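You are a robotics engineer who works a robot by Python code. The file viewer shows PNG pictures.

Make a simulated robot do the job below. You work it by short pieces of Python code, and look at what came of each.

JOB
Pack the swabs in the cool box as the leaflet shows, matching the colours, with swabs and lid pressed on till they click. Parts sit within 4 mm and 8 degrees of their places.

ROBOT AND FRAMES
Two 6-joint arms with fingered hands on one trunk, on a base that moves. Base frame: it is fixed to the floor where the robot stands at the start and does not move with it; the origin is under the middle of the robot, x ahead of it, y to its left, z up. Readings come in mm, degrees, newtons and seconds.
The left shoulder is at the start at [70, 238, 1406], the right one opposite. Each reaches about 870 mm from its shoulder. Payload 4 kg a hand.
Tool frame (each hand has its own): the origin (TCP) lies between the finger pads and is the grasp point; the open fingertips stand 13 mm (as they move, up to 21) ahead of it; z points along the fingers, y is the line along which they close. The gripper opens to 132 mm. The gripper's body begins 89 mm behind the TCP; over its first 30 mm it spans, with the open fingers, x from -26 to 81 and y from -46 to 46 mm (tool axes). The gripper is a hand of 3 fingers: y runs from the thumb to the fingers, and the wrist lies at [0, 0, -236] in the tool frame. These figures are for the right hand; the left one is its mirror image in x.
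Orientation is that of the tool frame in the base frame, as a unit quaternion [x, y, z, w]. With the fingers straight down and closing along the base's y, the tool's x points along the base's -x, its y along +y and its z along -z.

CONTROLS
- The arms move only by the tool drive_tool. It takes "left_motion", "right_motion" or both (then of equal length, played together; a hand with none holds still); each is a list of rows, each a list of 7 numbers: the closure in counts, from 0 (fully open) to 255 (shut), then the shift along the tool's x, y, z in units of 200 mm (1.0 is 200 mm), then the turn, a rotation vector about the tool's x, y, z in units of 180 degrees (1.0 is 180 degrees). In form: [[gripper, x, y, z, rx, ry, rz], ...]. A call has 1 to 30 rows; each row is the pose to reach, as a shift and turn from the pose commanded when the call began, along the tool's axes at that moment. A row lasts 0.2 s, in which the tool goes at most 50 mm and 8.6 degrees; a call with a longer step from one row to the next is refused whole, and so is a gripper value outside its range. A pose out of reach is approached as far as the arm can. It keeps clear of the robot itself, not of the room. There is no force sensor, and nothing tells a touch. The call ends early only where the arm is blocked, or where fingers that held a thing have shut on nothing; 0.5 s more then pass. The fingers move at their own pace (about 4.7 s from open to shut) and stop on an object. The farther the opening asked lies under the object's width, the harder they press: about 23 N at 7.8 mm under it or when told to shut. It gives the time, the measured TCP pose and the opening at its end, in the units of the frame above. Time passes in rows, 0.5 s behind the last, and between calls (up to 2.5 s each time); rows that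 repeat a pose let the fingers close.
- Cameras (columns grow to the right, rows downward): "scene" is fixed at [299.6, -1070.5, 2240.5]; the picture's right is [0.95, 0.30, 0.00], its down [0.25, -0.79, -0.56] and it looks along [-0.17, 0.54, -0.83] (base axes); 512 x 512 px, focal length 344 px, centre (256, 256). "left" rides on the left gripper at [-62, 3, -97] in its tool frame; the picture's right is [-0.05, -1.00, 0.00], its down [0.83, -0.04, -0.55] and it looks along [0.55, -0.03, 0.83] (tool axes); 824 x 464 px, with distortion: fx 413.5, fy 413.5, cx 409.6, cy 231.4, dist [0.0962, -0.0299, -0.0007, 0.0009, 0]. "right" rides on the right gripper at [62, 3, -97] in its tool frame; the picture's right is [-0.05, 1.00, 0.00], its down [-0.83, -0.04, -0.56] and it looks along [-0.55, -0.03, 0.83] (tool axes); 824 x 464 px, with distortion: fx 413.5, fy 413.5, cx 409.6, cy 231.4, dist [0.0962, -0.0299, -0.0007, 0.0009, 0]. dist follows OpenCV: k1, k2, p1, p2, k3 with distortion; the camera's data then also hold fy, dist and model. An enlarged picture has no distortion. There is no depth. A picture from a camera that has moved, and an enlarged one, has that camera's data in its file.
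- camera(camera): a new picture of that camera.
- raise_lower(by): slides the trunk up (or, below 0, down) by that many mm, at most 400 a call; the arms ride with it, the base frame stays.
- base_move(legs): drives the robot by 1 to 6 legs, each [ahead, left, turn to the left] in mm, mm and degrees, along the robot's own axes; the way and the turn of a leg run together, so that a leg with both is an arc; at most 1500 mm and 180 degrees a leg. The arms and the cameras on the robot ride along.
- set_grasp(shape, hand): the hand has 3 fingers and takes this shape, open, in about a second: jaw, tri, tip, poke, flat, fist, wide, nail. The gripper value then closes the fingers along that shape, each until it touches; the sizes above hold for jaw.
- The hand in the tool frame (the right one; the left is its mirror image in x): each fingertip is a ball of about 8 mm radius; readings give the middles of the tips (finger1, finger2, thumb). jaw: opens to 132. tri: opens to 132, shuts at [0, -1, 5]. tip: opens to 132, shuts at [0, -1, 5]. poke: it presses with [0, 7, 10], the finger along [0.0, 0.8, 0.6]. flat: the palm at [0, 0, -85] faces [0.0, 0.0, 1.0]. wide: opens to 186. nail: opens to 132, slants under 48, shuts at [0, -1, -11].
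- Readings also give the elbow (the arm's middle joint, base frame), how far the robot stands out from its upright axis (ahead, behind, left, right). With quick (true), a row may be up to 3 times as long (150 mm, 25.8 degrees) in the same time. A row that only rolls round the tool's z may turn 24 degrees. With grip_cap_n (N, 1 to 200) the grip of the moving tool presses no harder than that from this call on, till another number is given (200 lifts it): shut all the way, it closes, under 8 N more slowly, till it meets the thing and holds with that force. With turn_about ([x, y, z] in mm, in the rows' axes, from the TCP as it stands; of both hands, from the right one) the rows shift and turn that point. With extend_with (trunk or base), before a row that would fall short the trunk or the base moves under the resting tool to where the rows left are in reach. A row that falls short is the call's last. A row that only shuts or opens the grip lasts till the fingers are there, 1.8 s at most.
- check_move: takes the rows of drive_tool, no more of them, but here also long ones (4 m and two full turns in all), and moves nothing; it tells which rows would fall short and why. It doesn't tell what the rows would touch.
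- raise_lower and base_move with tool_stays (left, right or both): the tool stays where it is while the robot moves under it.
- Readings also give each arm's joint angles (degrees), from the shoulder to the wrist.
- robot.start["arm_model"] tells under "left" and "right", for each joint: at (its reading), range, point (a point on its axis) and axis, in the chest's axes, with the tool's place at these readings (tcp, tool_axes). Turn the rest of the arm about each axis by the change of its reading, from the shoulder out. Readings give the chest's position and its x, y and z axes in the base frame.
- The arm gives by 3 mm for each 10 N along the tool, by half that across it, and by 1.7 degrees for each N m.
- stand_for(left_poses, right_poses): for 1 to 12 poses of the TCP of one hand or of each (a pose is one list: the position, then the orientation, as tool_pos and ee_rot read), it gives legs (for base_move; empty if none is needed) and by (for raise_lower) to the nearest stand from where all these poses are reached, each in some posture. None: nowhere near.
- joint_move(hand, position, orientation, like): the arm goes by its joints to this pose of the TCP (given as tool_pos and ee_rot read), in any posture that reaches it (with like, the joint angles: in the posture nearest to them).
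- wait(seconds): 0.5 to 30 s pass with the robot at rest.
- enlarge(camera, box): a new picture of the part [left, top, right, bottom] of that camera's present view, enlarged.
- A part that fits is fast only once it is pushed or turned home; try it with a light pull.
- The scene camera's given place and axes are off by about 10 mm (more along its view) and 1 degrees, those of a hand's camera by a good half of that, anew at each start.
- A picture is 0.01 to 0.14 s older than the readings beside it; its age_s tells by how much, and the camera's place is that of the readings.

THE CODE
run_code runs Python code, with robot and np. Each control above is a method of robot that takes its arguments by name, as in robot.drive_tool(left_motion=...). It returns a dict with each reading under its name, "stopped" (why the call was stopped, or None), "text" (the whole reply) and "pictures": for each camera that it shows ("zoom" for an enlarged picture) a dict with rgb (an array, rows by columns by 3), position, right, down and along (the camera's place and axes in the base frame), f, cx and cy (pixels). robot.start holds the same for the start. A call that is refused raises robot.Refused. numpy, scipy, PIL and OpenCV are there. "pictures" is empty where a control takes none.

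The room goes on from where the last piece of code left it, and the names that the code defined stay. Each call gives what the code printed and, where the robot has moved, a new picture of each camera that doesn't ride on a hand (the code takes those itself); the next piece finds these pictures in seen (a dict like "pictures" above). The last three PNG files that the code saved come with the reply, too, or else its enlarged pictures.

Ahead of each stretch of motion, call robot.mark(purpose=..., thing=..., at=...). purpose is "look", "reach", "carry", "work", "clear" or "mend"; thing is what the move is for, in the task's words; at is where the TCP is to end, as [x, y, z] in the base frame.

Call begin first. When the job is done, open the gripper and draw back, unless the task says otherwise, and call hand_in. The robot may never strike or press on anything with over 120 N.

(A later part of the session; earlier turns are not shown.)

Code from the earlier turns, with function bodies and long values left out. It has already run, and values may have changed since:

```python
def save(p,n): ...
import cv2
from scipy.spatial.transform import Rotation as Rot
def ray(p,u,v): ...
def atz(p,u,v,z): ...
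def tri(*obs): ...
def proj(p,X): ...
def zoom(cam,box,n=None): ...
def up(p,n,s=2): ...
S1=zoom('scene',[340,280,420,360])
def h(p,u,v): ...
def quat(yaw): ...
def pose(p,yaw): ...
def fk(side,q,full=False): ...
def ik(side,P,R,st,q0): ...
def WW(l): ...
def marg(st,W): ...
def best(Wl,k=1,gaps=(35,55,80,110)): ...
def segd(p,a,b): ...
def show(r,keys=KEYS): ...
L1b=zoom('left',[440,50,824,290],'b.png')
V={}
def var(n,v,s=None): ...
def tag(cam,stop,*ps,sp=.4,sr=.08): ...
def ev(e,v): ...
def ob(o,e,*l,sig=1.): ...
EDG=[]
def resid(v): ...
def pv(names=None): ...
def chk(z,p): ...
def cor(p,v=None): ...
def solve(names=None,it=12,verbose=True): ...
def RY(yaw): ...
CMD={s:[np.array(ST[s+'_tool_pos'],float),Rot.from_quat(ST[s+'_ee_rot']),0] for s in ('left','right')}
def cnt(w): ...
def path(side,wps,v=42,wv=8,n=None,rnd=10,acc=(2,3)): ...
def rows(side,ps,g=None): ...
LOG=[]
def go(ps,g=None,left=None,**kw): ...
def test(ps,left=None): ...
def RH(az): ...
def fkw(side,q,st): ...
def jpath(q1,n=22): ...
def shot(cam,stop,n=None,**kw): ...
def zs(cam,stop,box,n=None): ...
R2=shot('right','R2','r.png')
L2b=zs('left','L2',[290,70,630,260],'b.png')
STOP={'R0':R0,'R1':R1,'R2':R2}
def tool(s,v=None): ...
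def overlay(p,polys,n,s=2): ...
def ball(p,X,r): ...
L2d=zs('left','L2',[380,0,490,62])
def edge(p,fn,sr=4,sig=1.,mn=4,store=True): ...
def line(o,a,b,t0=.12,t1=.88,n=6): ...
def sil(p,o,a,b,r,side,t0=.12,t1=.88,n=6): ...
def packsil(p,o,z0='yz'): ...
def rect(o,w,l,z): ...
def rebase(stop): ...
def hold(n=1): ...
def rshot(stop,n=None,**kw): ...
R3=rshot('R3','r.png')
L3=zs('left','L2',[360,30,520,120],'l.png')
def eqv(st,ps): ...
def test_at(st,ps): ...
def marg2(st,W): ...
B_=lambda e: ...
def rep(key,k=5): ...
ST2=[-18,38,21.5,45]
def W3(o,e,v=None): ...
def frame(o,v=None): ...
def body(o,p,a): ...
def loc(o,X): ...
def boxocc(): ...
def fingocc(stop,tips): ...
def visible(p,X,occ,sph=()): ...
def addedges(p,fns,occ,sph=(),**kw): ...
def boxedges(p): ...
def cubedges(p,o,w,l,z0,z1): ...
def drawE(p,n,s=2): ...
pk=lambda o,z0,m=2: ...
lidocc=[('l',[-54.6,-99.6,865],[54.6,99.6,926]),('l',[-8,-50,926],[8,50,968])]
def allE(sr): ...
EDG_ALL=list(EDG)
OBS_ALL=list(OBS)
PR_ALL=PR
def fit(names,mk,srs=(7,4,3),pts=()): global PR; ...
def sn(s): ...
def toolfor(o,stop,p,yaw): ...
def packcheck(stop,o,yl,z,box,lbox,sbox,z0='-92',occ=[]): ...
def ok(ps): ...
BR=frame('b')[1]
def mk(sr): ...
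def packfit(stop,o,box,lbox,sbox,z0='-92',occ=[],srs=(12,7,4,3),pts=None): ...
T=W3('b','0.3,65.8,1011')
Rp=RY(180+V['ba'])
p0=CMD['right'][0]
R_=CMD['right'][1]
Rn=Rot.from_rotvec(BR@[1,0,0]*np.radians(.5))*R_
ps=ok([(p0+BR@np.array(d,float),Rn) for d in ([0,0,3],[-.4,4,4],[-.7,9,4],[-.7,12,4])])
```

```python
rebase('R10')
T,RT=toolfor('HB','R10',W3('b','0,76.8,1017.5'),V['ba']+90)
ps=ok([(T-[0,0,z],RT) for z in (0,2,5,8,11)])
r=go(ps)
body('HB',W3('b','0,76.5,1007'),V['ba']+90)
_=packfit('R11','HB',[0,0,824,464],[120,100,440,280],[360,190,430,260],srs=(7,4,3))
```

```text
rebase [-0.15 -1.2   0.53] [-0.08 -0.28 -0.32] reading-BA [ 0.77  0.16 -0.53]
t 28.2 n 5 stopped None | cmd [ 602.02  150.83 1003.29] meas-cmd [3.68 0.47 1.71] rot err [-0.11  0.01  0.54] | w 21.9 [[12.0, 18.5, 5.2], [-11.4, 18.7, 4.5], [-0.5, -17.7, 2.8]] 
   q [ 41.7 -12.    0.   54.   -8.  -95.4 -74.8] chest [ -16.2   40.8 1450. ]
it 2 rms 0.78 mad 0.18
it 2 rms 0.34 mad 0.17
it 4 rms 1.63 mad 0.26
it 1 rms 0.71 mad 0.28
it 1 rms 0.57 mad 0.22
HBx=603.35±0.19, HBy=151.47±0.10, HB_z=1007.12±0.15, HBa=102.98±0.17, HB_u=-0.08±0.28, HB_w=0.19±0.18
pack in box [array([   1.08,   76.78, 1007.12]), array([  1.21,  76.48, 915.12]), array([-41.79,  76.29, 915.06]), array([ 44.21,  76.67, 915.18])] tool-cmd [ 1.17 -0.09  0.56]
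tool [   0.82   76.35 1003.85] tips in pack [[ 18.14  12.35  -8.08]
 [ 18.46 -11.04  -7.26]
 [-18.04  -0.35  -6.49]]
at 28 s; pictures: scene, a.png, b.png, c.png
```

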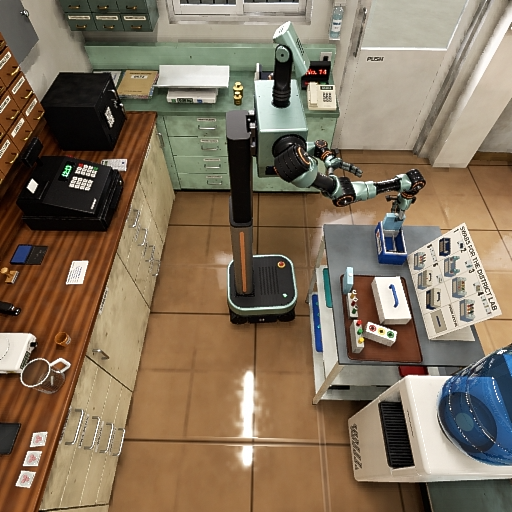

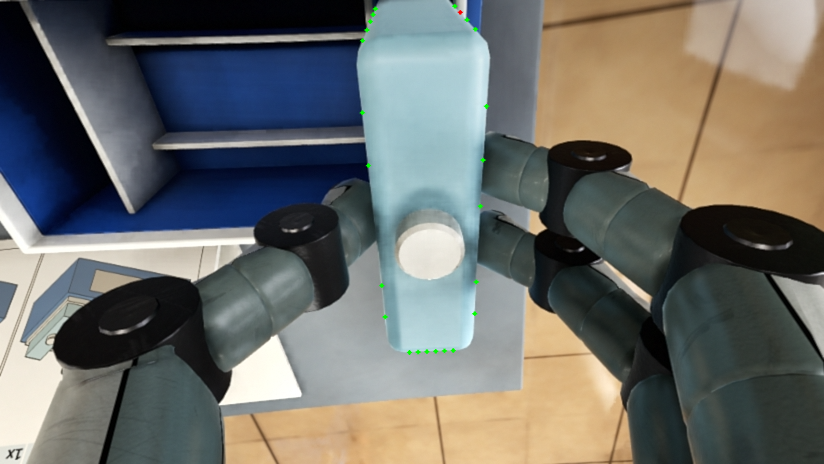

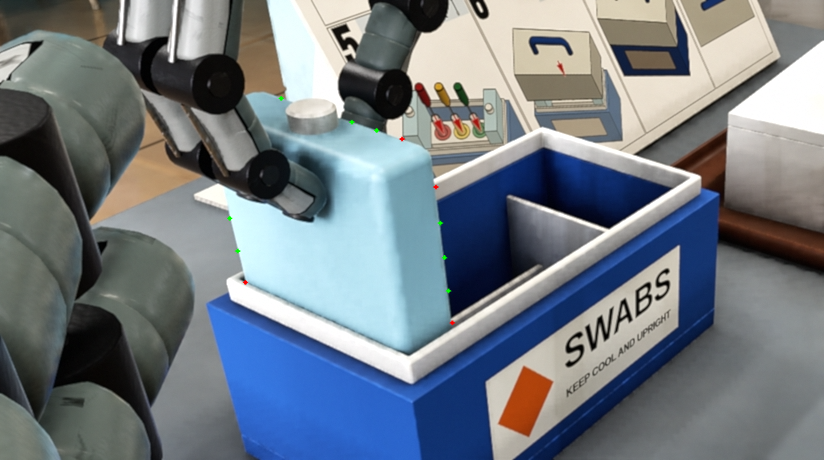

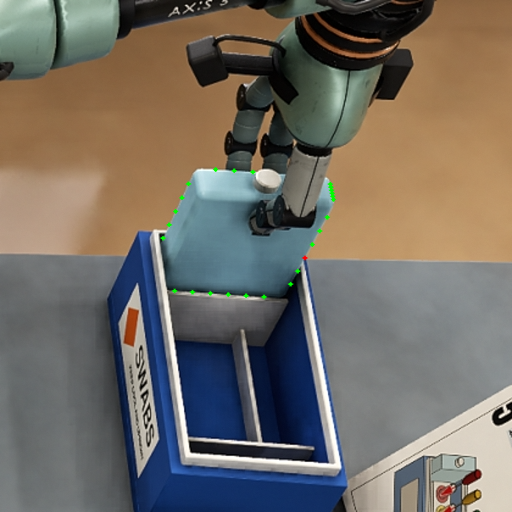

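```python
p0=CMD['right'][0];T=p0+BR@[-1,-.4,-43]
robot.mark(purpose='carry',thing='far cool pack',at=T.tolist())
r=go(ok(path('right',[(T,None)],v=10,acc=(1,2))))
Rr=rshot('R12','r.png');d=np.abs(Rr['rgb'][200:360,375:480].astype(int)-STOP['R11']['rgb'][200:360,375:480]).mean();print('change',d)
if abs(r['right_tool_pos'][2]-T[2])<3.2 and d<22:
    robot.mark(purpose='clear',thing='far cool pack',at=(T+[0,0,36]).tolist())
    go(hold()+path('right',[(T+[0,0,36],None)],v=20,acc=(1,1)),cnt(46))
    ps=ok(path('right',[([590,90,1006],RY(180)),([545,-80,1003],RY(135)),([457.6,-211.9,1003],RY(99.5))],rnd=20))
    robot.mark(purpose='reach',thing='near cool pack',at=ps[-1][0].tolist())
    go(ps,cnt(46))
    R13=rshot('R13','a.png');L13=shot('left','L13','l.png',sp=1,sr=.12)
```

```text
t 29.6 n 6 stopped None | cmd [601.14 150.22 960.29] meas-cmd [ 3.16  1.98 -0.39] rot err [0.   0.02 0.54] | w 21.5 [[12.0, 18.5, 5.2], [-11.4, 18.7, 4.5], [-0.5, -17.7, 2.8]] 
   q [ 42.1 -11.2   0.   45.5  -7.4 -87.2 -74.1] chest [ -16.1   41.  1450. ]
change 15.248611111111112
t 31.7 n 4 stopped None | cmd [601.14 150.22 996.29] meas-cmd [ 1.16  0.08 -0.49] rot err [ 0.02 -0.09  0.54] | w 45.3 [[12.1, 31.2, 6.2], [-12.2, 31.7, 6.4], [0.2, -32.1, 4.6]] 
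   q [ 41.3 -11.8   0.   53.3  -7.8 -94.2 -74.9] chest [ -16.8   40.9 1450. ]
t 35.3 n 14 stopped None | cmd [ 457.6 -211.9 1003. ] meas-cmd [ 4.3 -2.5  0.1] rot err [0.06 0.25 0.64] | w 45.3 [[12.1, 31.2, 6.2], [-12.2, 31.7, 6.4], [0.2, -32.1, 4.6]] 
   q [-15.2  53.3   0.  114.7  50.8 -90.4  30.8] chest [ -17.3   39.1 1451.4]
at 35 s; pictures: scene, r.png, a.png, l.png
```

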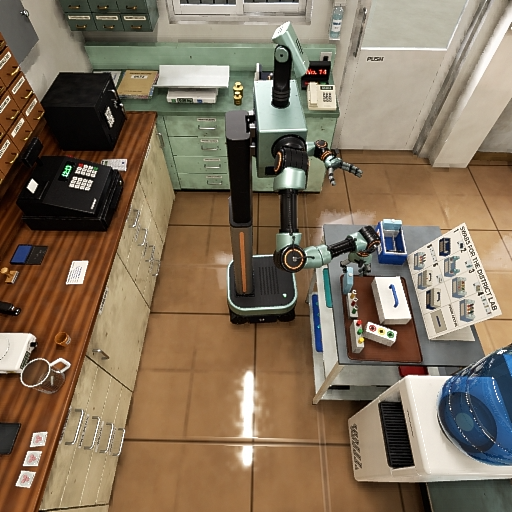

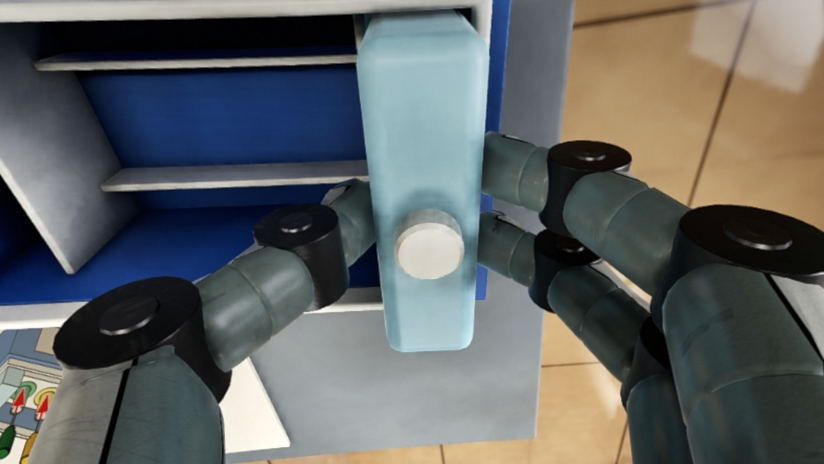

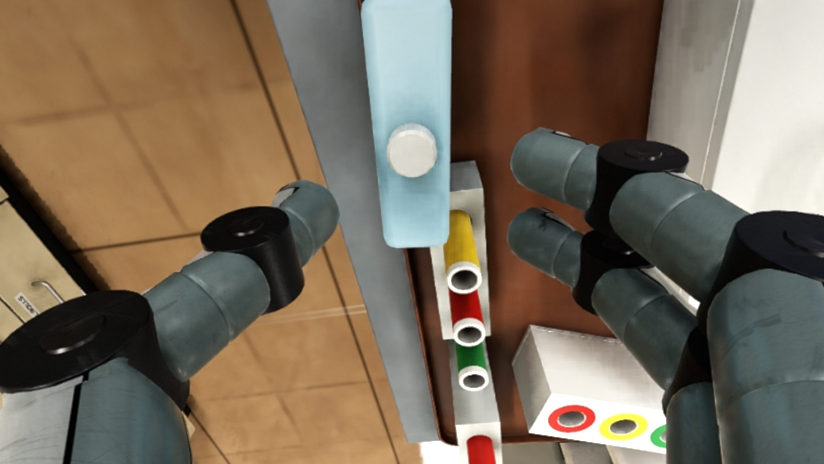

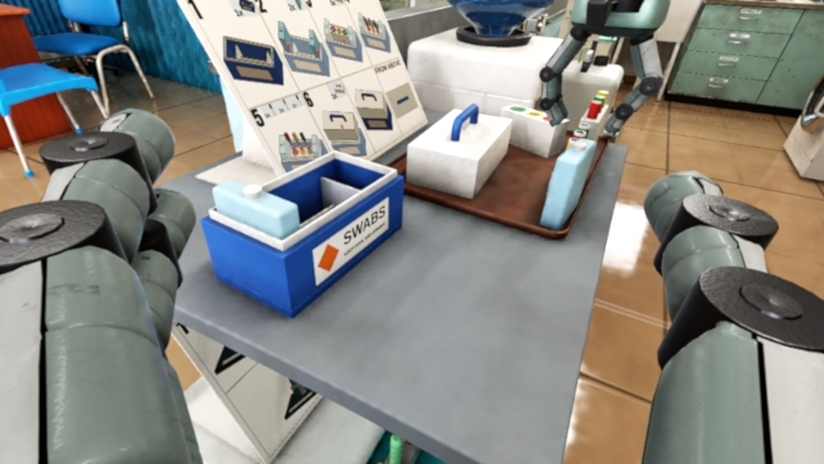

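```python
pts=[('A','0,0,yz+pc',R13,412.5,153.5,1),('tyy',None,R13,463.5,279.5,1),('tr',None,R13,469,334,1),('tg',None,R13,474,380,1),('k','0,kp,kz',R13,571.5,418.5,1),('k','0,0,kz',R13,623.5,427,1)]
fit(sn('R13'),lambda sr:None,srs=(1,),pts=pts)
fit(sn('R13'),lambda sr:addedges(R13,packsil(R13,'A'),[],sr=sr),srs=(4,3),pts=pts);pv(' '.join(sn('R13')))
OBS_ALL+=pts;EDG_ALL+=EDG
rebase('R13')
Rg=RY(90+V['Aa']);G=W3('A','0,0,957.5')+Rg.apply([0,.3,0])
ps=ok(path('right',[(G,Rg)],v=16,acc=(1,2)))
robot.mark(purpose='reach',thing='near cool pack',at=G.tolist())
r=go(ps+[ps[-1]],list(np.linspace(cnt(46),cnt(40),len(ps)).round())+[255])
R14=rshot('R14','r.png')
T=W3('b','0,-75.6,1043')+Rp.apply([0,.3,0])
ps=path('right',[([G[0]+3,G[1]+3,1005],None,30),([500,-130,1030],RY(128)),([T[0]-40,T[1]-35,1052],RY(178)),([T[0],T[1],1050],Rp,30),(T,Rp,15)],rnd=10)
test(ps)
for p_,r_ in ps: print(p_,marg2(ST2,WW([p_])))
```

```text
it 2 rms 0.38 mad 0.25
it 1 rms 0.44 mad 0.18
it 0 rms 0.42 mad 0.19
R13t0=0.11±0.23, R13t1=0.64±0.26, R13t2=-0.09±0.44, R13r0=-0.05±0.08, R13r1=0.03±0.08, R13r2=-0.01±0.08
rebase [ 3.52 -2.97 -0.94] [-0.07  0.34  0.42] reading-BA [0.78 0.47 1.04]
t 37.9 n 5 stopped None | cmd [ 457.45 -211.7   957.5 ] meas-cmd [0.65 2.7  0.  ] rot err [ 0.09 -0.07  0.3 ] | w 21.9 [[11.7, 17.7, 5.0], [-12.5, 18.1, 5.3], [0.5, -18.5, 3.6]] 
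   q [-14.9  43.7   0.  109.7  41.9 -89.3  25.2] chest [ -17.2   39.1 1451.4]
right hand would fall short: row 9, 10 (row 9: joint 5 at its end (1 is at the shoulder); short by 15.0 mm and 5.0 degrees; another posture of the arm reaches the last pose; with extend_with the robot looks for a place from which the rows are in reach)
right fingertips at the last pose, as now bent (base frame): [[620.0, 20.0, 1040.0], [644.0, 26.0, 1040.0], [640.0, -13.0, 1041.0]]
[ 457.93 -211.22  965.08] [[11.21 15.31  9.18  6.96]]
[ 459.44 -209.62  987.65] [[11.83 16.25  8.32  6.19]]
[ 465.52 -198.57 1007.67] [[12.18 16.38  8.55  4.75]]
[ 476.63 -176.51 1015.23] [[11.99 15.02 10.52  2.95]]
[ 487.91 -154.06 1022.36] [[11.69 13.53 12.56  1.46]]
[ 499.65 -132.32 1029.11] [[11.29 12.09 14.53  0.34]]
[ 514.45 -115.24 1033.32] [[10.65 11.05 16.06 -0.21]]
[ 530.01  -99.34 1036.89] [[ 9.93 10.2  17.37 -0.48]]
[ 545.57  -83.43 1040.47] [[ 9.18  9.46 18.56 -0.57]]
[ 561.14  -67.53 1044.04] [[ 8.39  8.83 19.63 -0.49]]
[ 576.7   -51.63 1047.61] [[ 7.58  8.32 20.59 -0.28]]
[ 592.62  -35.54 1050.93] [[ 6.72  7.9  21.45  0.08]]
[ 612.86  -17.19 1051.14] [[ 5.57  7.59 22.3   0.9 ]]
[ 629.9    -2.27 1049.37] [[ 4.56  7.46 22.89  1.83]]
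[ 635.03    2.22 1045.05] [[ 4.19  7.41 23.07  2.33]]
[ 635.8     2.89 1043.  ] [[ 4.12  7.4  23.09  2.48]]
at 38 s; pictures: scene, r.png
```

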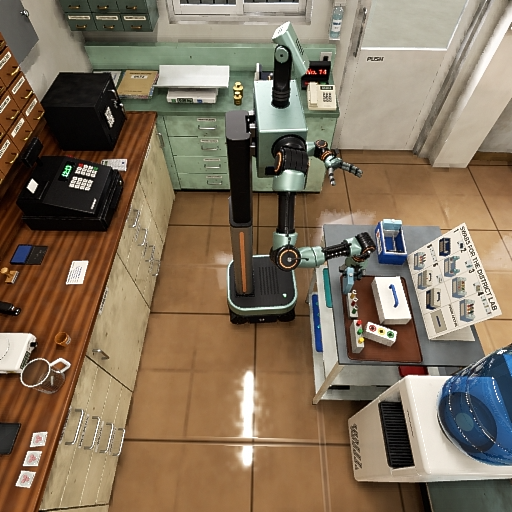

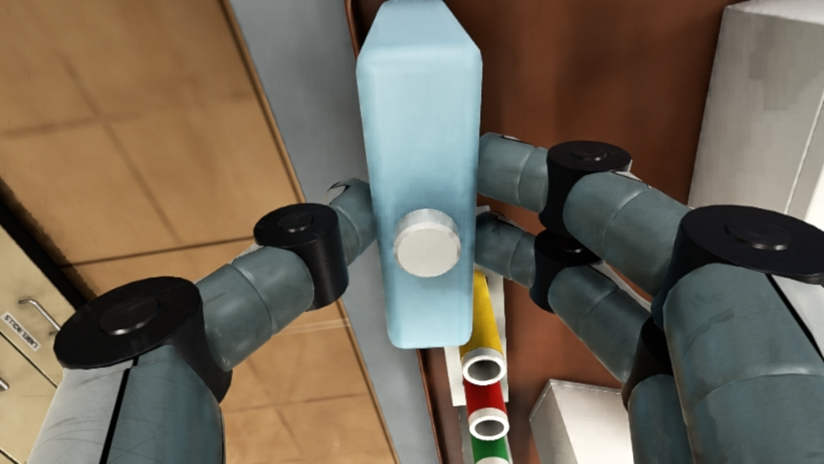

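```python
ps=ok(path('right',[([G[0]+3,G[1]+3,1000],None,30),([495,-120,1015],RY(128)),([565,-70,1033],RY(165)),([615,-28,1051],RY(186)),([T[0],T[1],1051],Rp,30),(T,Rp,15)],rnd=10))
robot.mark(purpose='carry',thing='near cool pack',at=[T[0],T[1],963])
r=go(ps)
body('HA',np.array(r['right_tool_pos'])-[1,0,0],V['ba']+90);body('PB',W3('b','0,76,962.4'),V['ba']+90)
_=packfit('R15','HA',[0,0,824,464],[200,10,560,213],[360,215,440,295],occ=[pk('PB',-92)],srs=(10,6,4,3))
```

```text
t 41.8 n 17 stopped None | cmd [ 635.8     2.89 1043.  ] meas-cmd [0.7  2.01 1.1 ] rot err [ 0.03 -0.23  0.02] | w 21.8 [[11.7, 17.7, 5.0], [-12.5, 18.1, 5.3], [0.5, -18.5, 3.6]] 
   q [  36.8    4.2    0.    71.3    3.5 -107.8  -82.7] chest [ -15.7   40.4 1450.4]
it 2 rms 0.77 mad 0.18
it 1 rms 0.32 mad 0.16
it 4 rms 4.46 mad 0.61
it 4 rms 1.23 mad 0.42
it 1 rms 0.94 mad 0.43
it 2 rms 0.69 mad 0.42
HAx=638.30±0.19, HAy=6.11±0.11, HA_z=1045.06±0.15, HAa=102.71±0.19, HA_u=-0.19±0.24, HA_w=1.85±0.17
pack in box [array([   3.15,  -72.72, 1045.06]), array([  3.45, -75.68, 953.1 ]), array([-39.55, -75.68, 952.96]), array([ 46.45, -75.69, 953.25])] tool-cmd [1.08 2.55 2.56]
tool [   1.08  -72.75 1045.56] tips in pack [[ 17.8   13.76  -3.92]
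 [ 18.2  -10.44  -4.24]
 [-18.43   2.57  -3.67]]
at 42 s; pictures: scene, a.png, b.png, c.png
```

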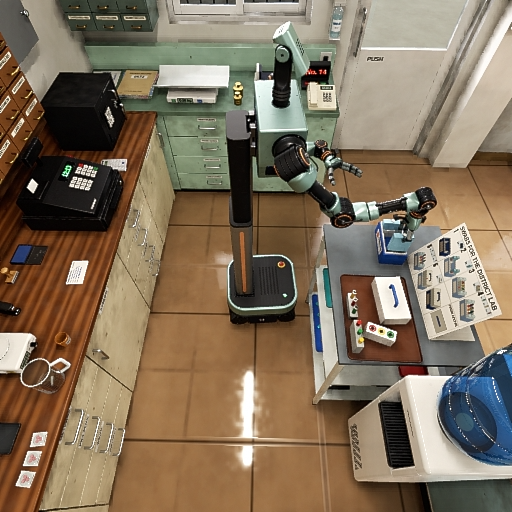

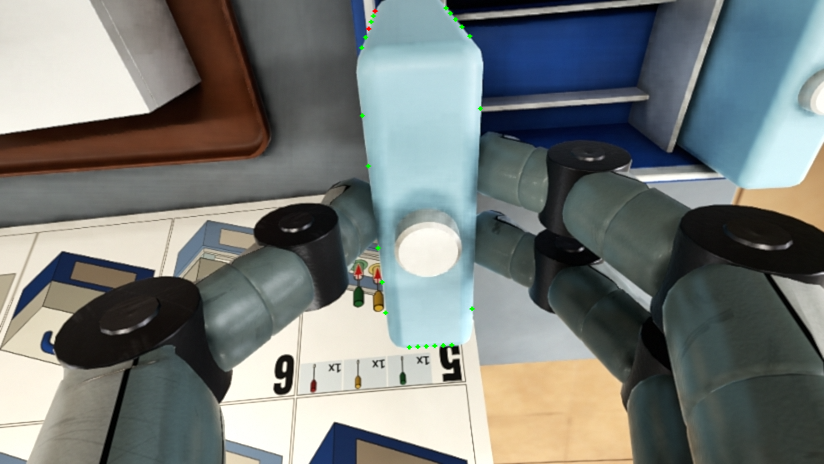

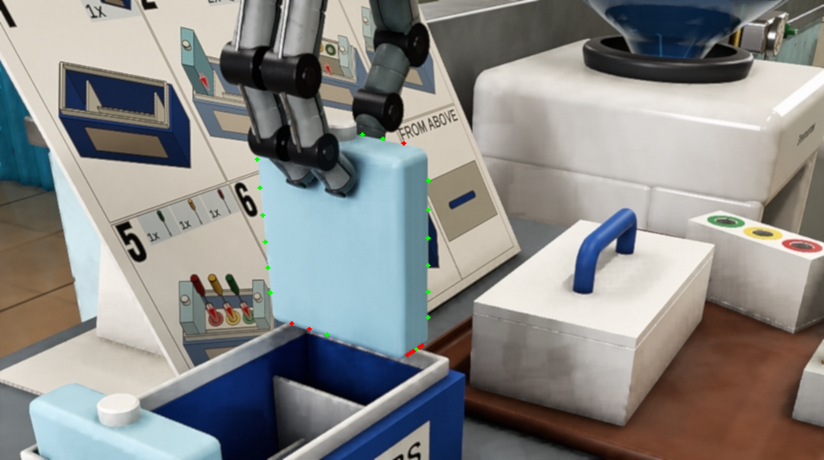

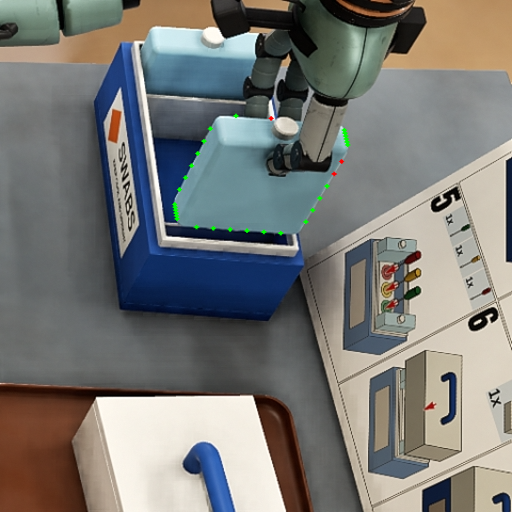

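```python
def objfit(stop,o,efn,oocc,box,lbox,sbox,occ=[],srs=(10,6,4,3),lid=True,sph=lambda:[]):
    ls='L'+stop[1:];Rf=rshot(stop);Ra=zs('right',stop,box);shot('left',ls,sp=1,sr=.12);Lb=zs('left',ls,lbox);Lc=zs('left',ls,[180,90,620,337]);Sz=zs('scene',None,sbox)
    for k_ in sn(stop)[:3]: PR_ALL[k_]=(0,1.)
    nm=[o+k_ for k_ in ('x','y','_z','a','_u','_w')]
    def mk0(sr):
        fo=fingocc(stop,Rf['tips'])
        for p in (Rf,Ra,Lb,Lc): addedges(p,boxedges(p),boxocc()+oocc+occ,fo,sr=min(sr,5),sig=1.2)
        if lid:
            for p in (Lc,Rf): addedges(p,cubedges(p,'l','lw','ll','yz','lz'),oocc+occ+boxocc()+lidocc[1:],fo,sr=min(sr,5),sig=1.2,mn=8)
    fit(sn(stop)+sn(ls),mk0,srs=(5,))
    def mk(sr):
        fo=fingocc(stop,Rf['tips'])+sph()
        for p in (Lb,Sz,Ra): addedges(p,efn(p),boxocc()+occ,fo,sr=sr,sig=1.2)
    fit(nm,mk,srs=srs[:2])
    fit(nm+sn(stop)+sn(ls),lambda sr:(mk0(sr),mk(sr)),srs=srs[2:]);pv(' '.join(nm+sn(stop)))
    tp,tR=tool(stop);print('tool',loc('b',tp),'tool-cmd',(tp-CMD['right'][0])@BR,np.degrees((Rot.from_matrix(tR)*CMD['right'][1].inv()).as_rotvec())@BR,'tips in obj',loc(o,tp+Rf['tips']@tR.T).round(1).tolist())
    drawE(Ra,'a.png',1);drawE(Lb,'b.png',1);drawE(Sz,'c.png',1);return Rf,Ra,Lb,Sz
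def pA(stop):
    _=objfit(stop,'HA',lambda p:packsil(p,'HA','-92'),[pk('HA',-92)],[180,0,824,363],[200,30,560,233],[360,215,430,285],occ=[pk('PB',-92)],sph=lambda:[(W3('HA','0,0,10'),9)])
    print('pack in box',[loc('b',W3('HA',e)) for e in ('0,0,0','0,0,-92','0,43,-92','0,-43,-92')])
pA('R15')
```

```text
it 2 rms 0.38 mad 0.16
it 2 rms 2.17 mad 0.39
it 1 rms 1.16 mad 0.34
it 2 rms 0.55 mad 0.16
it 1 rms 0.44 mad 0.16
HAx=638.45±0.21, HAy=5.74±0.24, HA_z=1044.41±0.20, HAa=102.69±0.18, HA_u=-0.13±0.22, HA_w=1.49±0.18, R15t0=-0.29±0.34, R15t1=-1.13±0.27, R15t2=0.50±0.27, R15r0=0.07±0.07, R15r1=-0.08±0.07, R15r2=0.09±0.06
tool [   1.01  -73.16 1044.68] tool-cmd [1.01 2.14 1.68] [-0.06 -0.13 -0.17] tips in obj [[17.8, 13.9, -4.3], [18.1, -10.3, -4.6], [-18.5, 2.7, -3.8]]
pack in box [array([   3.21,  -73.1 , 1044.41]), array([  3.41, -75.49, 952.44]), array([-39.59, -75.47, 952.34]), array([ 46.41, -75.52, 952.54])]
at 42 s; pictures: a.png, b.png, c.png
```

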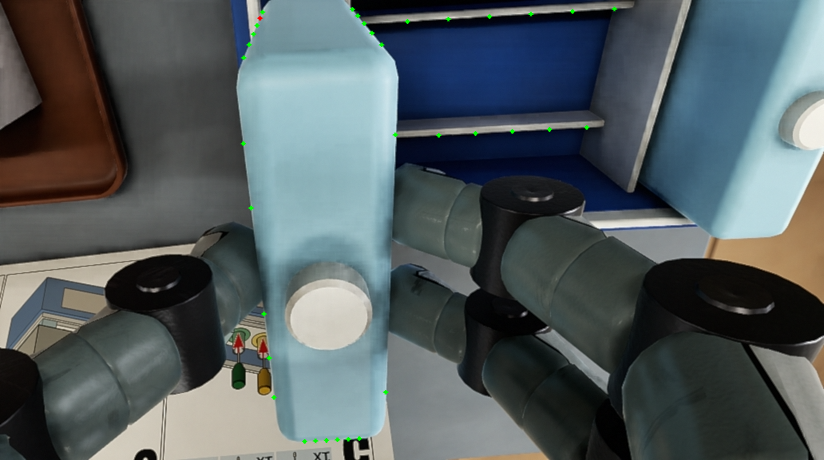

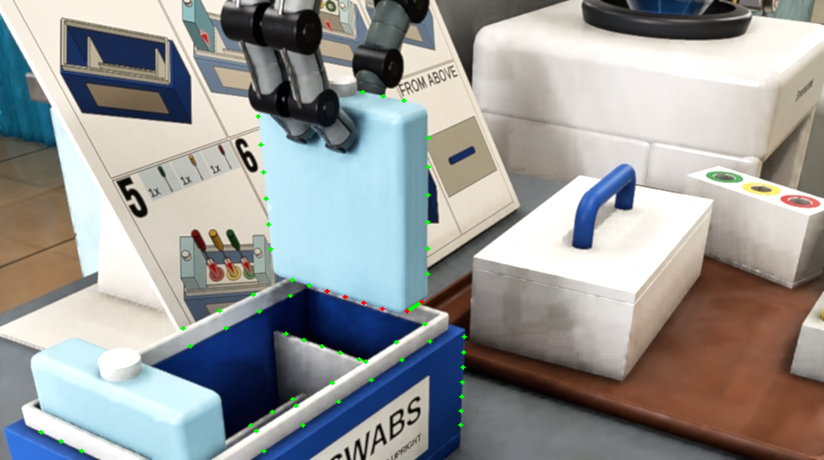

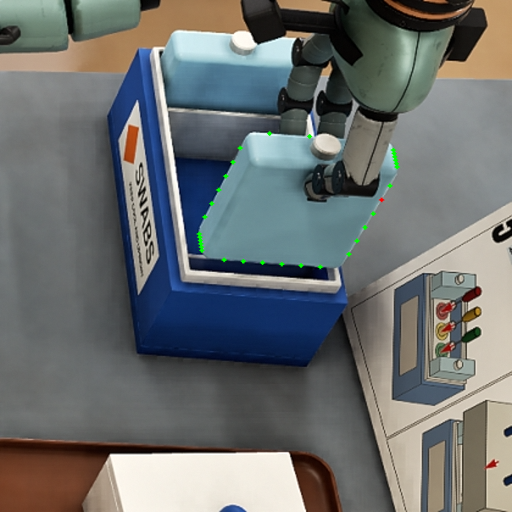

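```python
rebase('R15')
T,RT=toolfor('HA','R15',W3('b','0,-75,1040.5'),V['ba']+90)
r=go(ok(path('right',[(T,RT)],n=2,acc=(0,1))))
body('HA',W3('b','0,-75,1040.5'),V['ba']+90);pA('R16')
```

```text
rebase [0.51 2.31 1.68] [-0.03 -0.14 -0.17] reading-BA [ 0.19 -0.3  -0.58]
t 42.6 n 2 stopped None | cmd [ 633.6     2.64 1040.78] meas-cmd [-0.5  -0.34 -2.08] rot err [-0.05  0.06  0.04] | w 21.8 [[11.7, 17.7, 5.0], [-12.5, 18.1, 5.3], [0.5, -18.5, 3.6]] 
   q [  35.7    5.1    0.    72.     5.8 -107.6  -82.5] chest [ -15.6   40.5 1450.4]
it 2 rms 0.5 mad 0.15
it 3 rms 2.9 mad 0.71
it 1 rms 1.36 mad 0.46
it 2 rms 0.53 mad 0.18
it 1 rms 0.39 mad 0.17
HAx=634.81±0.21, HAy=2.90±0.24, HA_z=1039.49±0.19, HAa=102.64±0.18, HA_u=0.08±0.22, HA_w=0.23±0.17, R16t0=-0.45±0.34, R16t1=-0.25±0.27, R16t2=0.61±0.27, R16r0=0.06±0.07, R16r1=-0.08±0.08, R16r2=-0.01±0.06
tool [  -3.17  -75.14 1039.82] tool-cmd [-0.97 -0.08 -0.96] [-0.12  0.07 -0.06] tips in obj [[17.8, 13.9, -4.2], [18.1, -10.3, -4.5], [-18.5, 2.7, -3.8]]
pack in box [array([  -0.96,  -75.08, 1039.49]), array([ -1.09, -75.45, 947.49]), array([-44.09, -75.38, 947.55]), array([ 41.91, -75.52, 947.43])]
at 43 s; pictures: scene, a.png, b.png, c.png
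```

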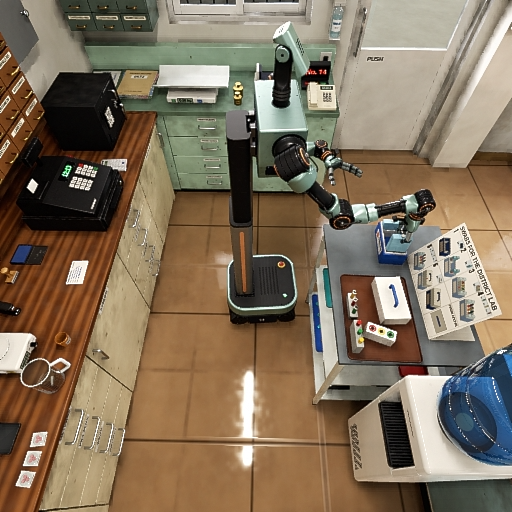

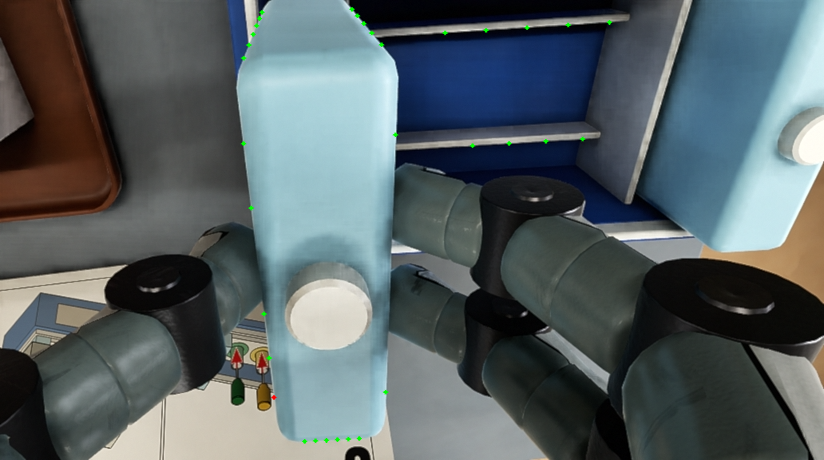

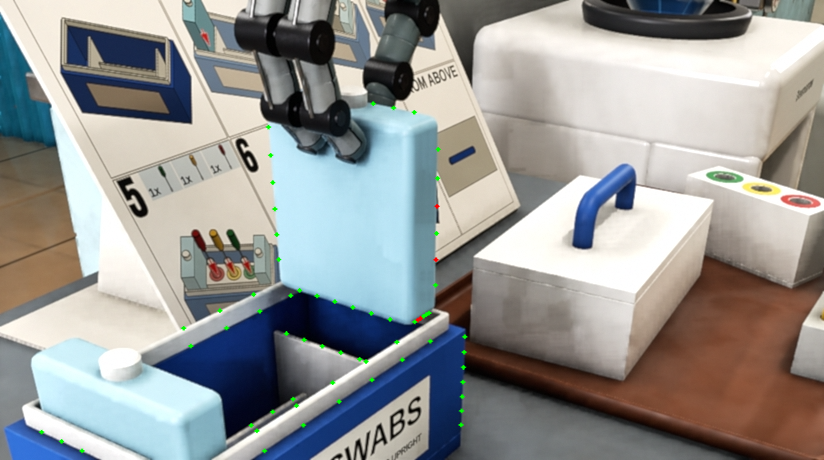

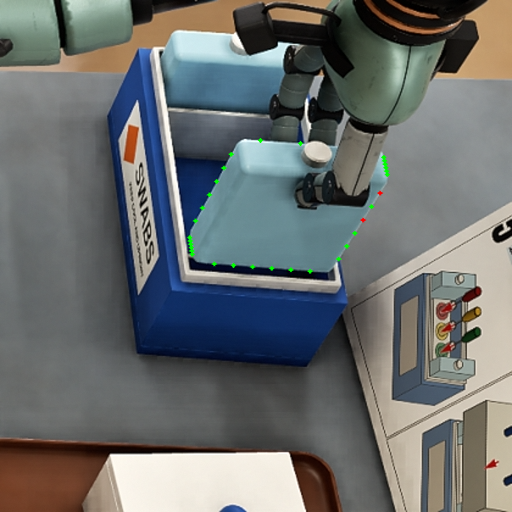

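```python
p0=CMD['right'][0];R_=CMD['right'][1]
ps=ok([(p0+BR@np.array(d,float),R_) for d in ([.7,.2,-.5],[.7,.2,-3],[.7,.1,-7],[.7,-.3,-13],[.7,-.8,-19],[.7,-1.1,-23])])
r=go(ps)
body('HA',W3('b','0,-76.3,1016.5'),V['ba']+90);pA('R17')
```

```text
t 44.0 n 6 stopped None | cmd [ 634.52    1.72 1017.78] meas-cmd [-0.12  1.68 -0.78] rot err [-0.05  0.06  0.04] | w 21.9 [[11.7, 17.7, 5.0], [-12.5, 18.1, 5.3], [0.5, -18.5, 3.6]] 
   q [  35.1    5.     0.    69.     5.6 -104.   -82.8] chest [ -15.7   40.4 1450.4]
it 2 rms 0.52 mad 0.14
it 2 rms 2.37 mad 0.41
it 1 rms 1.31 mad 0.4
it 2 rms 0.47 mad 0.18
it 1 rms 0.4 mad 0.18
HAx=635.74±0.22, HAy=2.30±0.25, HA_z=1017.01±0.25, HAa=102.95±0.18, HA_u=0.36±0.25, HA_w=-0.03±0.18, R17t0=-0.32±0.35, R17t1=-0.51±0.29, R17t2=-1.20±0.30, R17r0=0.04±0.08, R17r1=-0.07±0.08, R17r2=0.00±0.06
tool [  -2.3   -75.91 1017.2 ] tool-cmd [-0.79  0.25 -0.58] [-0.05  0.15 -0.  ] tips in obj [[17.8, 13.7, -4.5], [18.1, -10.5, -4.7], [-18.4, 2.7, -3.9]]
pack in box [array([  -0.19,  -75.87, 1017.01]), array([ -0.76, -75.82, 925.01]), array([-43.76, -75.98, 925.28]), array([ 42.24, -75.65, 924.75])]
at 44 s; pictures: scene, a.png, b.png, c.png
```

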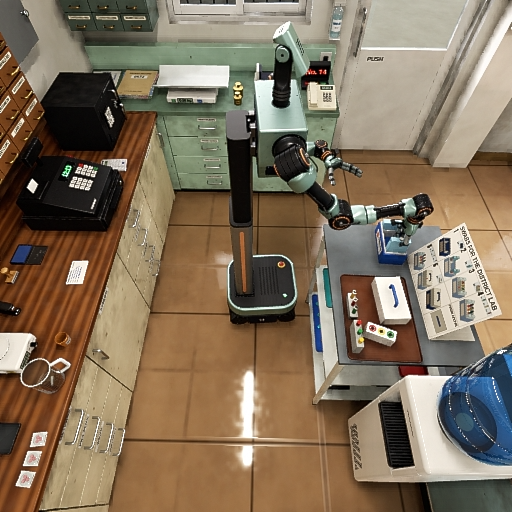

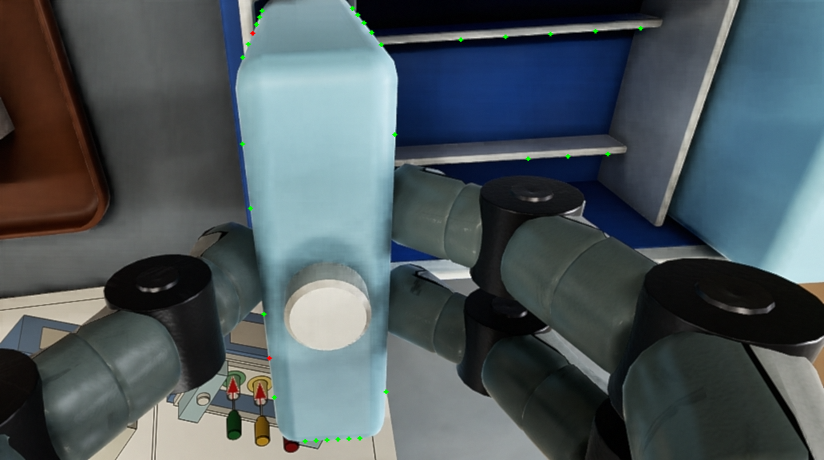

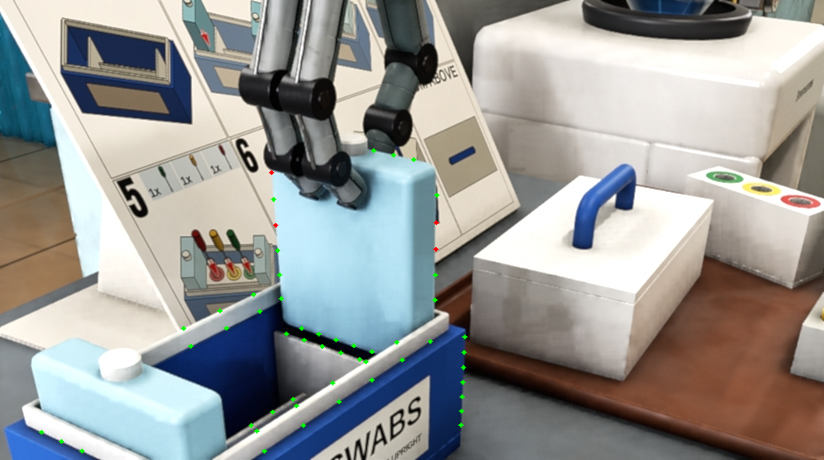

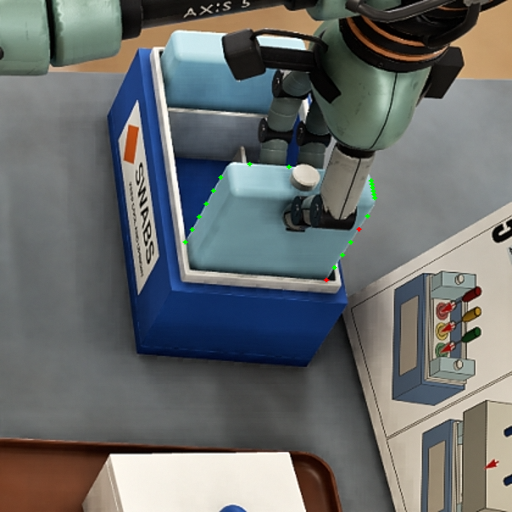

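```python
def slip(a,b,box):
    l,t,r_,bt=box;g=lambda p:cv2.GaussianBlur(cv2.cvtColor(p['rgb'],cv2.COLOR_RGB2LAB),(0,0),1)
    m=cv2.matchTemplate(g(b)[max(t-30,0):bt+30,l-30:r_+30],g(a)[t:bt,l:r_],cv2.TM_CCOEFF_NORMED);_,mx,_,ml=cv2.minMaxLoc(m);return ml[0]-30,ml[1]-min(t,30),round(mx,2)
p0=CMD['right'][0]
ps=ok([(p0+BR@np.array(d,float),R_) for d in ([.2,-.7,-.5],[.3,-.9,-2.5],[.3,-.9,-5],[.3,-.9,-8],[.3,-.9,-11])])
r=go(ps);R18=rshot('R18');s_=slip(STOP['R17'],R18,[390,205,468,283]);print(s_)
if max(abs(s_[0]),abs(s_[1]))<=1 and r['right_tool_pos'][2]-CMD['right'][0][2]<1.8:
    r=go(ok(path('right',[(p0+BR@[.3,-.5,-54],None)],v=10,acc=(1,2))))
    body('HA',W3('b','0,-76.3,963'),V['ba']+90);pA('R19');print(slip(STOP['R17'],STOP['R19'],[390,205,468,283]))
else:
    body('HA',W3('b','0,-76.3,1008'),V['ba']+90);pA('R18')
```

```text
t 45.4 n 5 stopped None | cmd [ 635.02    0.91 1006.78] meas-cmd [ 0.08  0.49 -1.08] rot err [-0.04 -0.05  0.04] | w 21.9 [[11.7, 17.7, 5.0], [-12.5, 18.1, 5.3], [0.5, -18.5, 3.6]] 
   q [  34.9    5.1    0.    67.4    5.6 -102.   -83. ] chest [ -15.7   40.4 1450.4]
(0, 0, 1.0)
t 47.0 n 6 stopped None | cmd [634.93   1.3  963.78] meas-cmd [0.37 0.4  0.02] rot err [-0.04 -0.05  0.04] | w 21.9 [[11.7, 17.7, 5.0], [-12.5, 18.1, 5.3], [0.5, -18.5, 3.6]] 
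   q [ 34.4   4.7   0.   60.4   5.2 -94.7 -83.5] chest [ -15.7   40.4 1450.4]
it 3 rms 0.66 mad 0.18
it 3 rms 2.49 mad 0.27
it 2 rms 1.18 mad 0.23
it 2 rms 0.54 mad 0.17
it 1 rms 0.4 mad 0.18
HAx=636.47±0.24, HAy=2.21±0.15, HA_z=963.40±0.31, HAa=102.57±0.19, HA_u=0.52±0.42, HA_w=0.63±0.28, R19t0=0.24±0.22, R19t1=0.32±0.27, R19t2=-0.58±0.32, R19r0=0.03±0.08, R19r1=-0.10±0.08, R19r2=-0.00±0.05
tool [ -1.79 -76.09 963.45] tool-cmd [-0.59  0.57 -0.32] [-0.19  0.06 -0.09] tips in obj [[17.9, 13.9, -4.5], [18.3, -10.3, -4.6], [-18.4, 2.8, -4.2]]
pack in box [array([  0.5 , -76.11, 963.4 ]), array([ -0.34, -77.13, 871.41]), array([-43.33, -77.01, 871.8 ]), array([ 42.66, -77.25, 871.02])]
(0, 0, 0.99)
at 47 s; pictures: scene, a.png, b.png, c.png
```

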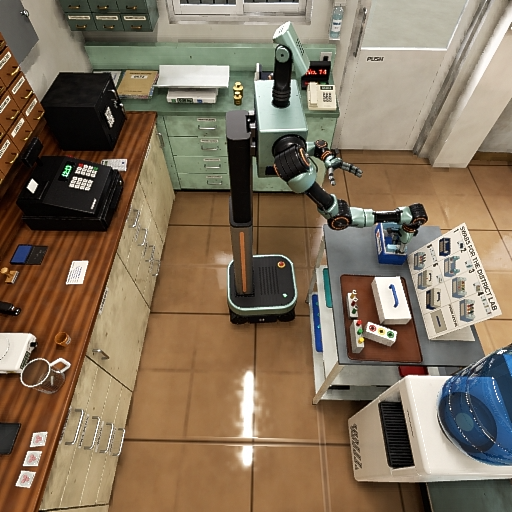

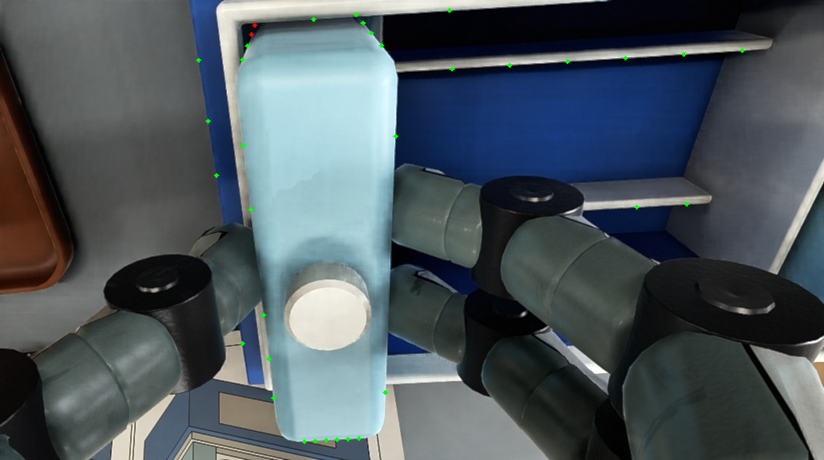

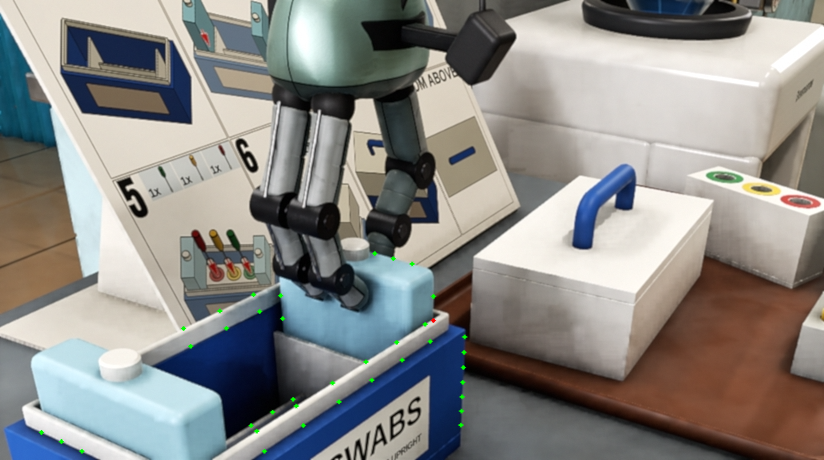

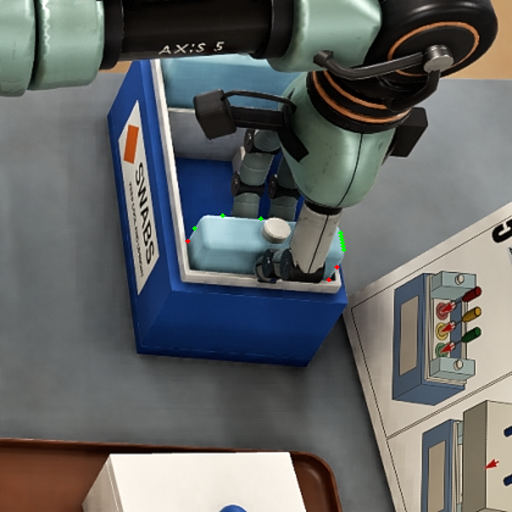

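```python
T=CMD['right'][0]
robot.mark(purpose='clear',thing='near cool pack',at=(T+[0,0,36]).tolist())
go(hold()+path('right',[(T+[0,0,36],None)],v=20,acc=(1,1)),cnt(46))
Rk=RY(V['ka']+90);K=W3('k','0,0,965')
ps=ok(path('right',[([632,-60,1006],Rp),([622,-340,1004],Rk),(K,Rk,25)],rnd=20))
robot.mark(purpose='reach',thing='tube rack',at=K.tolist())
go(ps,cnt(64))
R20=rshot('R20','a.png');L20=shot('left','L20','l.png',sp=1,sr=.12)
for st_,Rr,Ll,l in (('R2',R2,L2d,[(662,153,145,162),(229,227,617,183)]),('R3',R3,L3,[(586,153,223,196),(295,224,439,197),(757,231,190,76),(127,315,515,103)])):
    tp,tR=tool(st_)
    for a,b,c,d in l:
        X,e=tri((cor(Rr),a,b),(cor(Ll),c,d));print(st_,(X-tp)@tR,e,'mm/px',((X-cor(Ll)['position'])@Ll['along']/Ll['f']).round(3))
```

```text
t 49.0 n 4 stopped None | cmd [634.93   1.3  999.78] meas-cmd [-1.23  0.2   2.02] rot err [-0.04 -0.05  0.04] | w 45.6 [[11.8, 31.6, 5.3], [-12.3, 31.3, 4.8], [0.0, -31.9, 4.3]] 
   q [  34.6    5.     0.    66.7    5.5 -101.2  -83. ] chest [ -16.1   40.4 1450.4]
t 52.8 n 14 stopped None | cmd [ 625.33 -410.54  965.  ] meas-cmd [ 1.07  0.14 -1.6 ] rot err [ 0.23 -0.01  0.41] | w 63.4 [[12.8, 40.2, 4.8], [-11.5, 39.1, 5.5], [-0.3, -41.2, 4.1]] 
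   q [ 22.2  48.5   0.   47.7  44.6 -82.2 -95.5] chest [ -15.6   37.9 1449. ]
R2 [ 19.34  48.03 -12.87] [0.2, 0.2] mm/px 0.192
R2 [  8.7  -42.41 -16.72] [0.1, 0.1] mm/px 0.186
R3 [ 19.52  34.43 -10.89] [0.4, 0.4] mm/px 0.297
R3 [  8.35 -28.44 -16.02] [0.1, 0.1] mm/px 0.292
R3 [ 20.68  45.57 -43.  ] [0.2, 0.2] mm/px 0.29
R3 [  9.61 -48.23 -43.81] [0.1, 0.1] mm/px 0.282
at 53 s; pictures: scene, a.png, l.png
```

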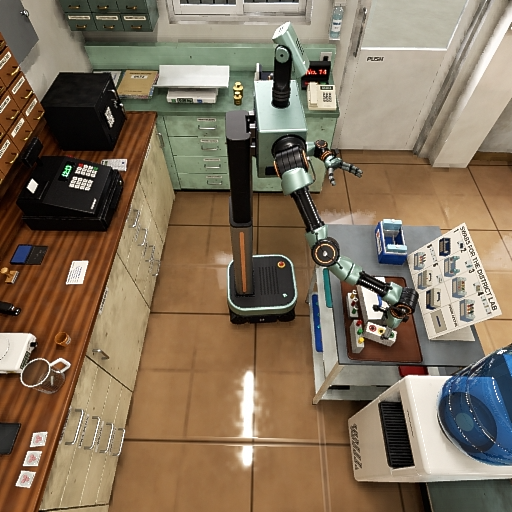

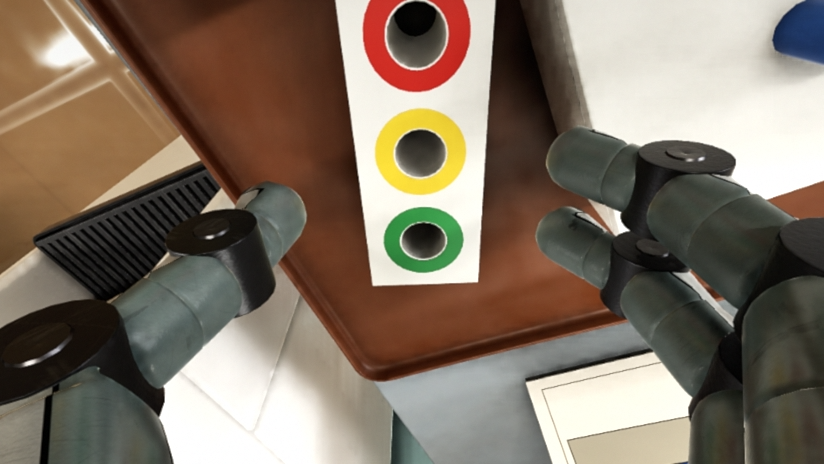

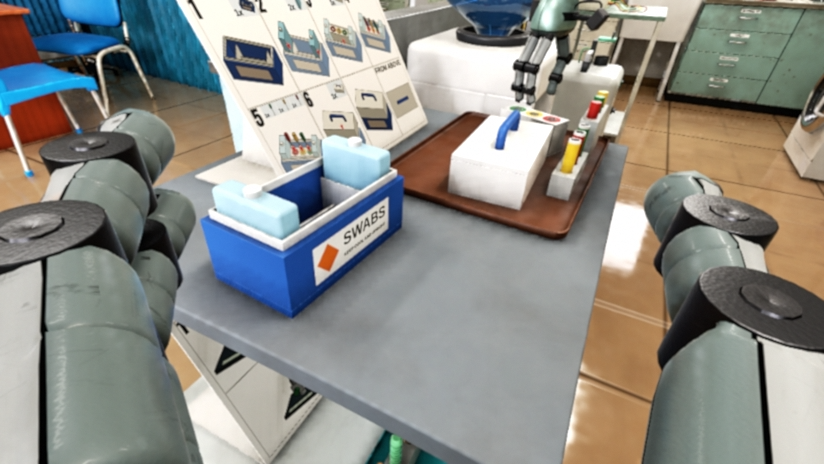

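```python
L20a=zs('left','L20',[400,70,660,216],'a.png');S20=zs('scene',None,[335,265,435,365],'b.png')
c=cor(L20)
print([atz(c,u,v,z) for u,v,z in [(521,209,865.6),(449,192,865.6),(526,170,926.7),(451,153,926.7)]])
print('old',rect('l','lw','ll','lz')[:4])
print('handle',tri(h(cor(S1),665,75),(cor(L2b),262,150),(cor(L1b),445,162)),tri(h(cor(S1),727,295),(cor(L2b),318,103),(cor(L1b),593,164)))
for p_,r_ in ps: print(p_)
print(LOG[-1])
```

```text
[array([ 501.14, -189.46,  865.6 ]), array([ 602.52, -151.43,  865.6 ]), array([ 504.62, -184.66,  926.7 ]), array([ 607.44, -152.15,  926.7 ])]
old [array([ 671.45, -126.07,  926.8 ]), array([ 735.95, -315.08,  926.8 ]), array([ 632.13, -350.51,  926.8 ]), array([ 567.63, -161.5 ,  926.8 ])]
handle (array([ 637.4, -199.3,  953.6]), [1.9, 2.9, 3.2]) (array([ 665.5, -277.5,  953. ]), [0.9, 1.1, 0.4])
[ 634.44   -9.02 1000.78]
[ 633.01  -39.98 1003.48]
[ 631.29  -81.35 1005.39]
[ 629.76 -122.82 1005.53]
[ 628.28 -164.3  1005.25]
[ 626.79 -205.78 1004.96]
[ 625.31 -247.27 1004.66]
[ 623.86 -288.5  1004.21]
[ 622.81 -326.54 1001.9 ]
[ 622.91 -355.45  994.24]
[ 623.8  -378.09  982.9 ]
[ 624.65 -396.13  972.96]
[ 625.16 -406.94  966.99]
[ 625.33 -410.54  965.  ]
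(52.8, (array([ 625.33, -410.54,  965.  ]), Rotation.from_matrix(array([[-1.  ,  0.07, -0.  ],
                            [ 0.07,  1.  , -0.  ],
                            [-0.  , -0.  , -1.  ]]))), array([ 626.4, -410.4,  963.4]), array([ 0.23, -0.01,  0.41]), 63.4, [[12.8, 40.2, 4.8], [-11.5, 39.1, 5.5], [-0.3, -41.2, 4.1]])
at 53 s; pictures: a.png, b.png
```

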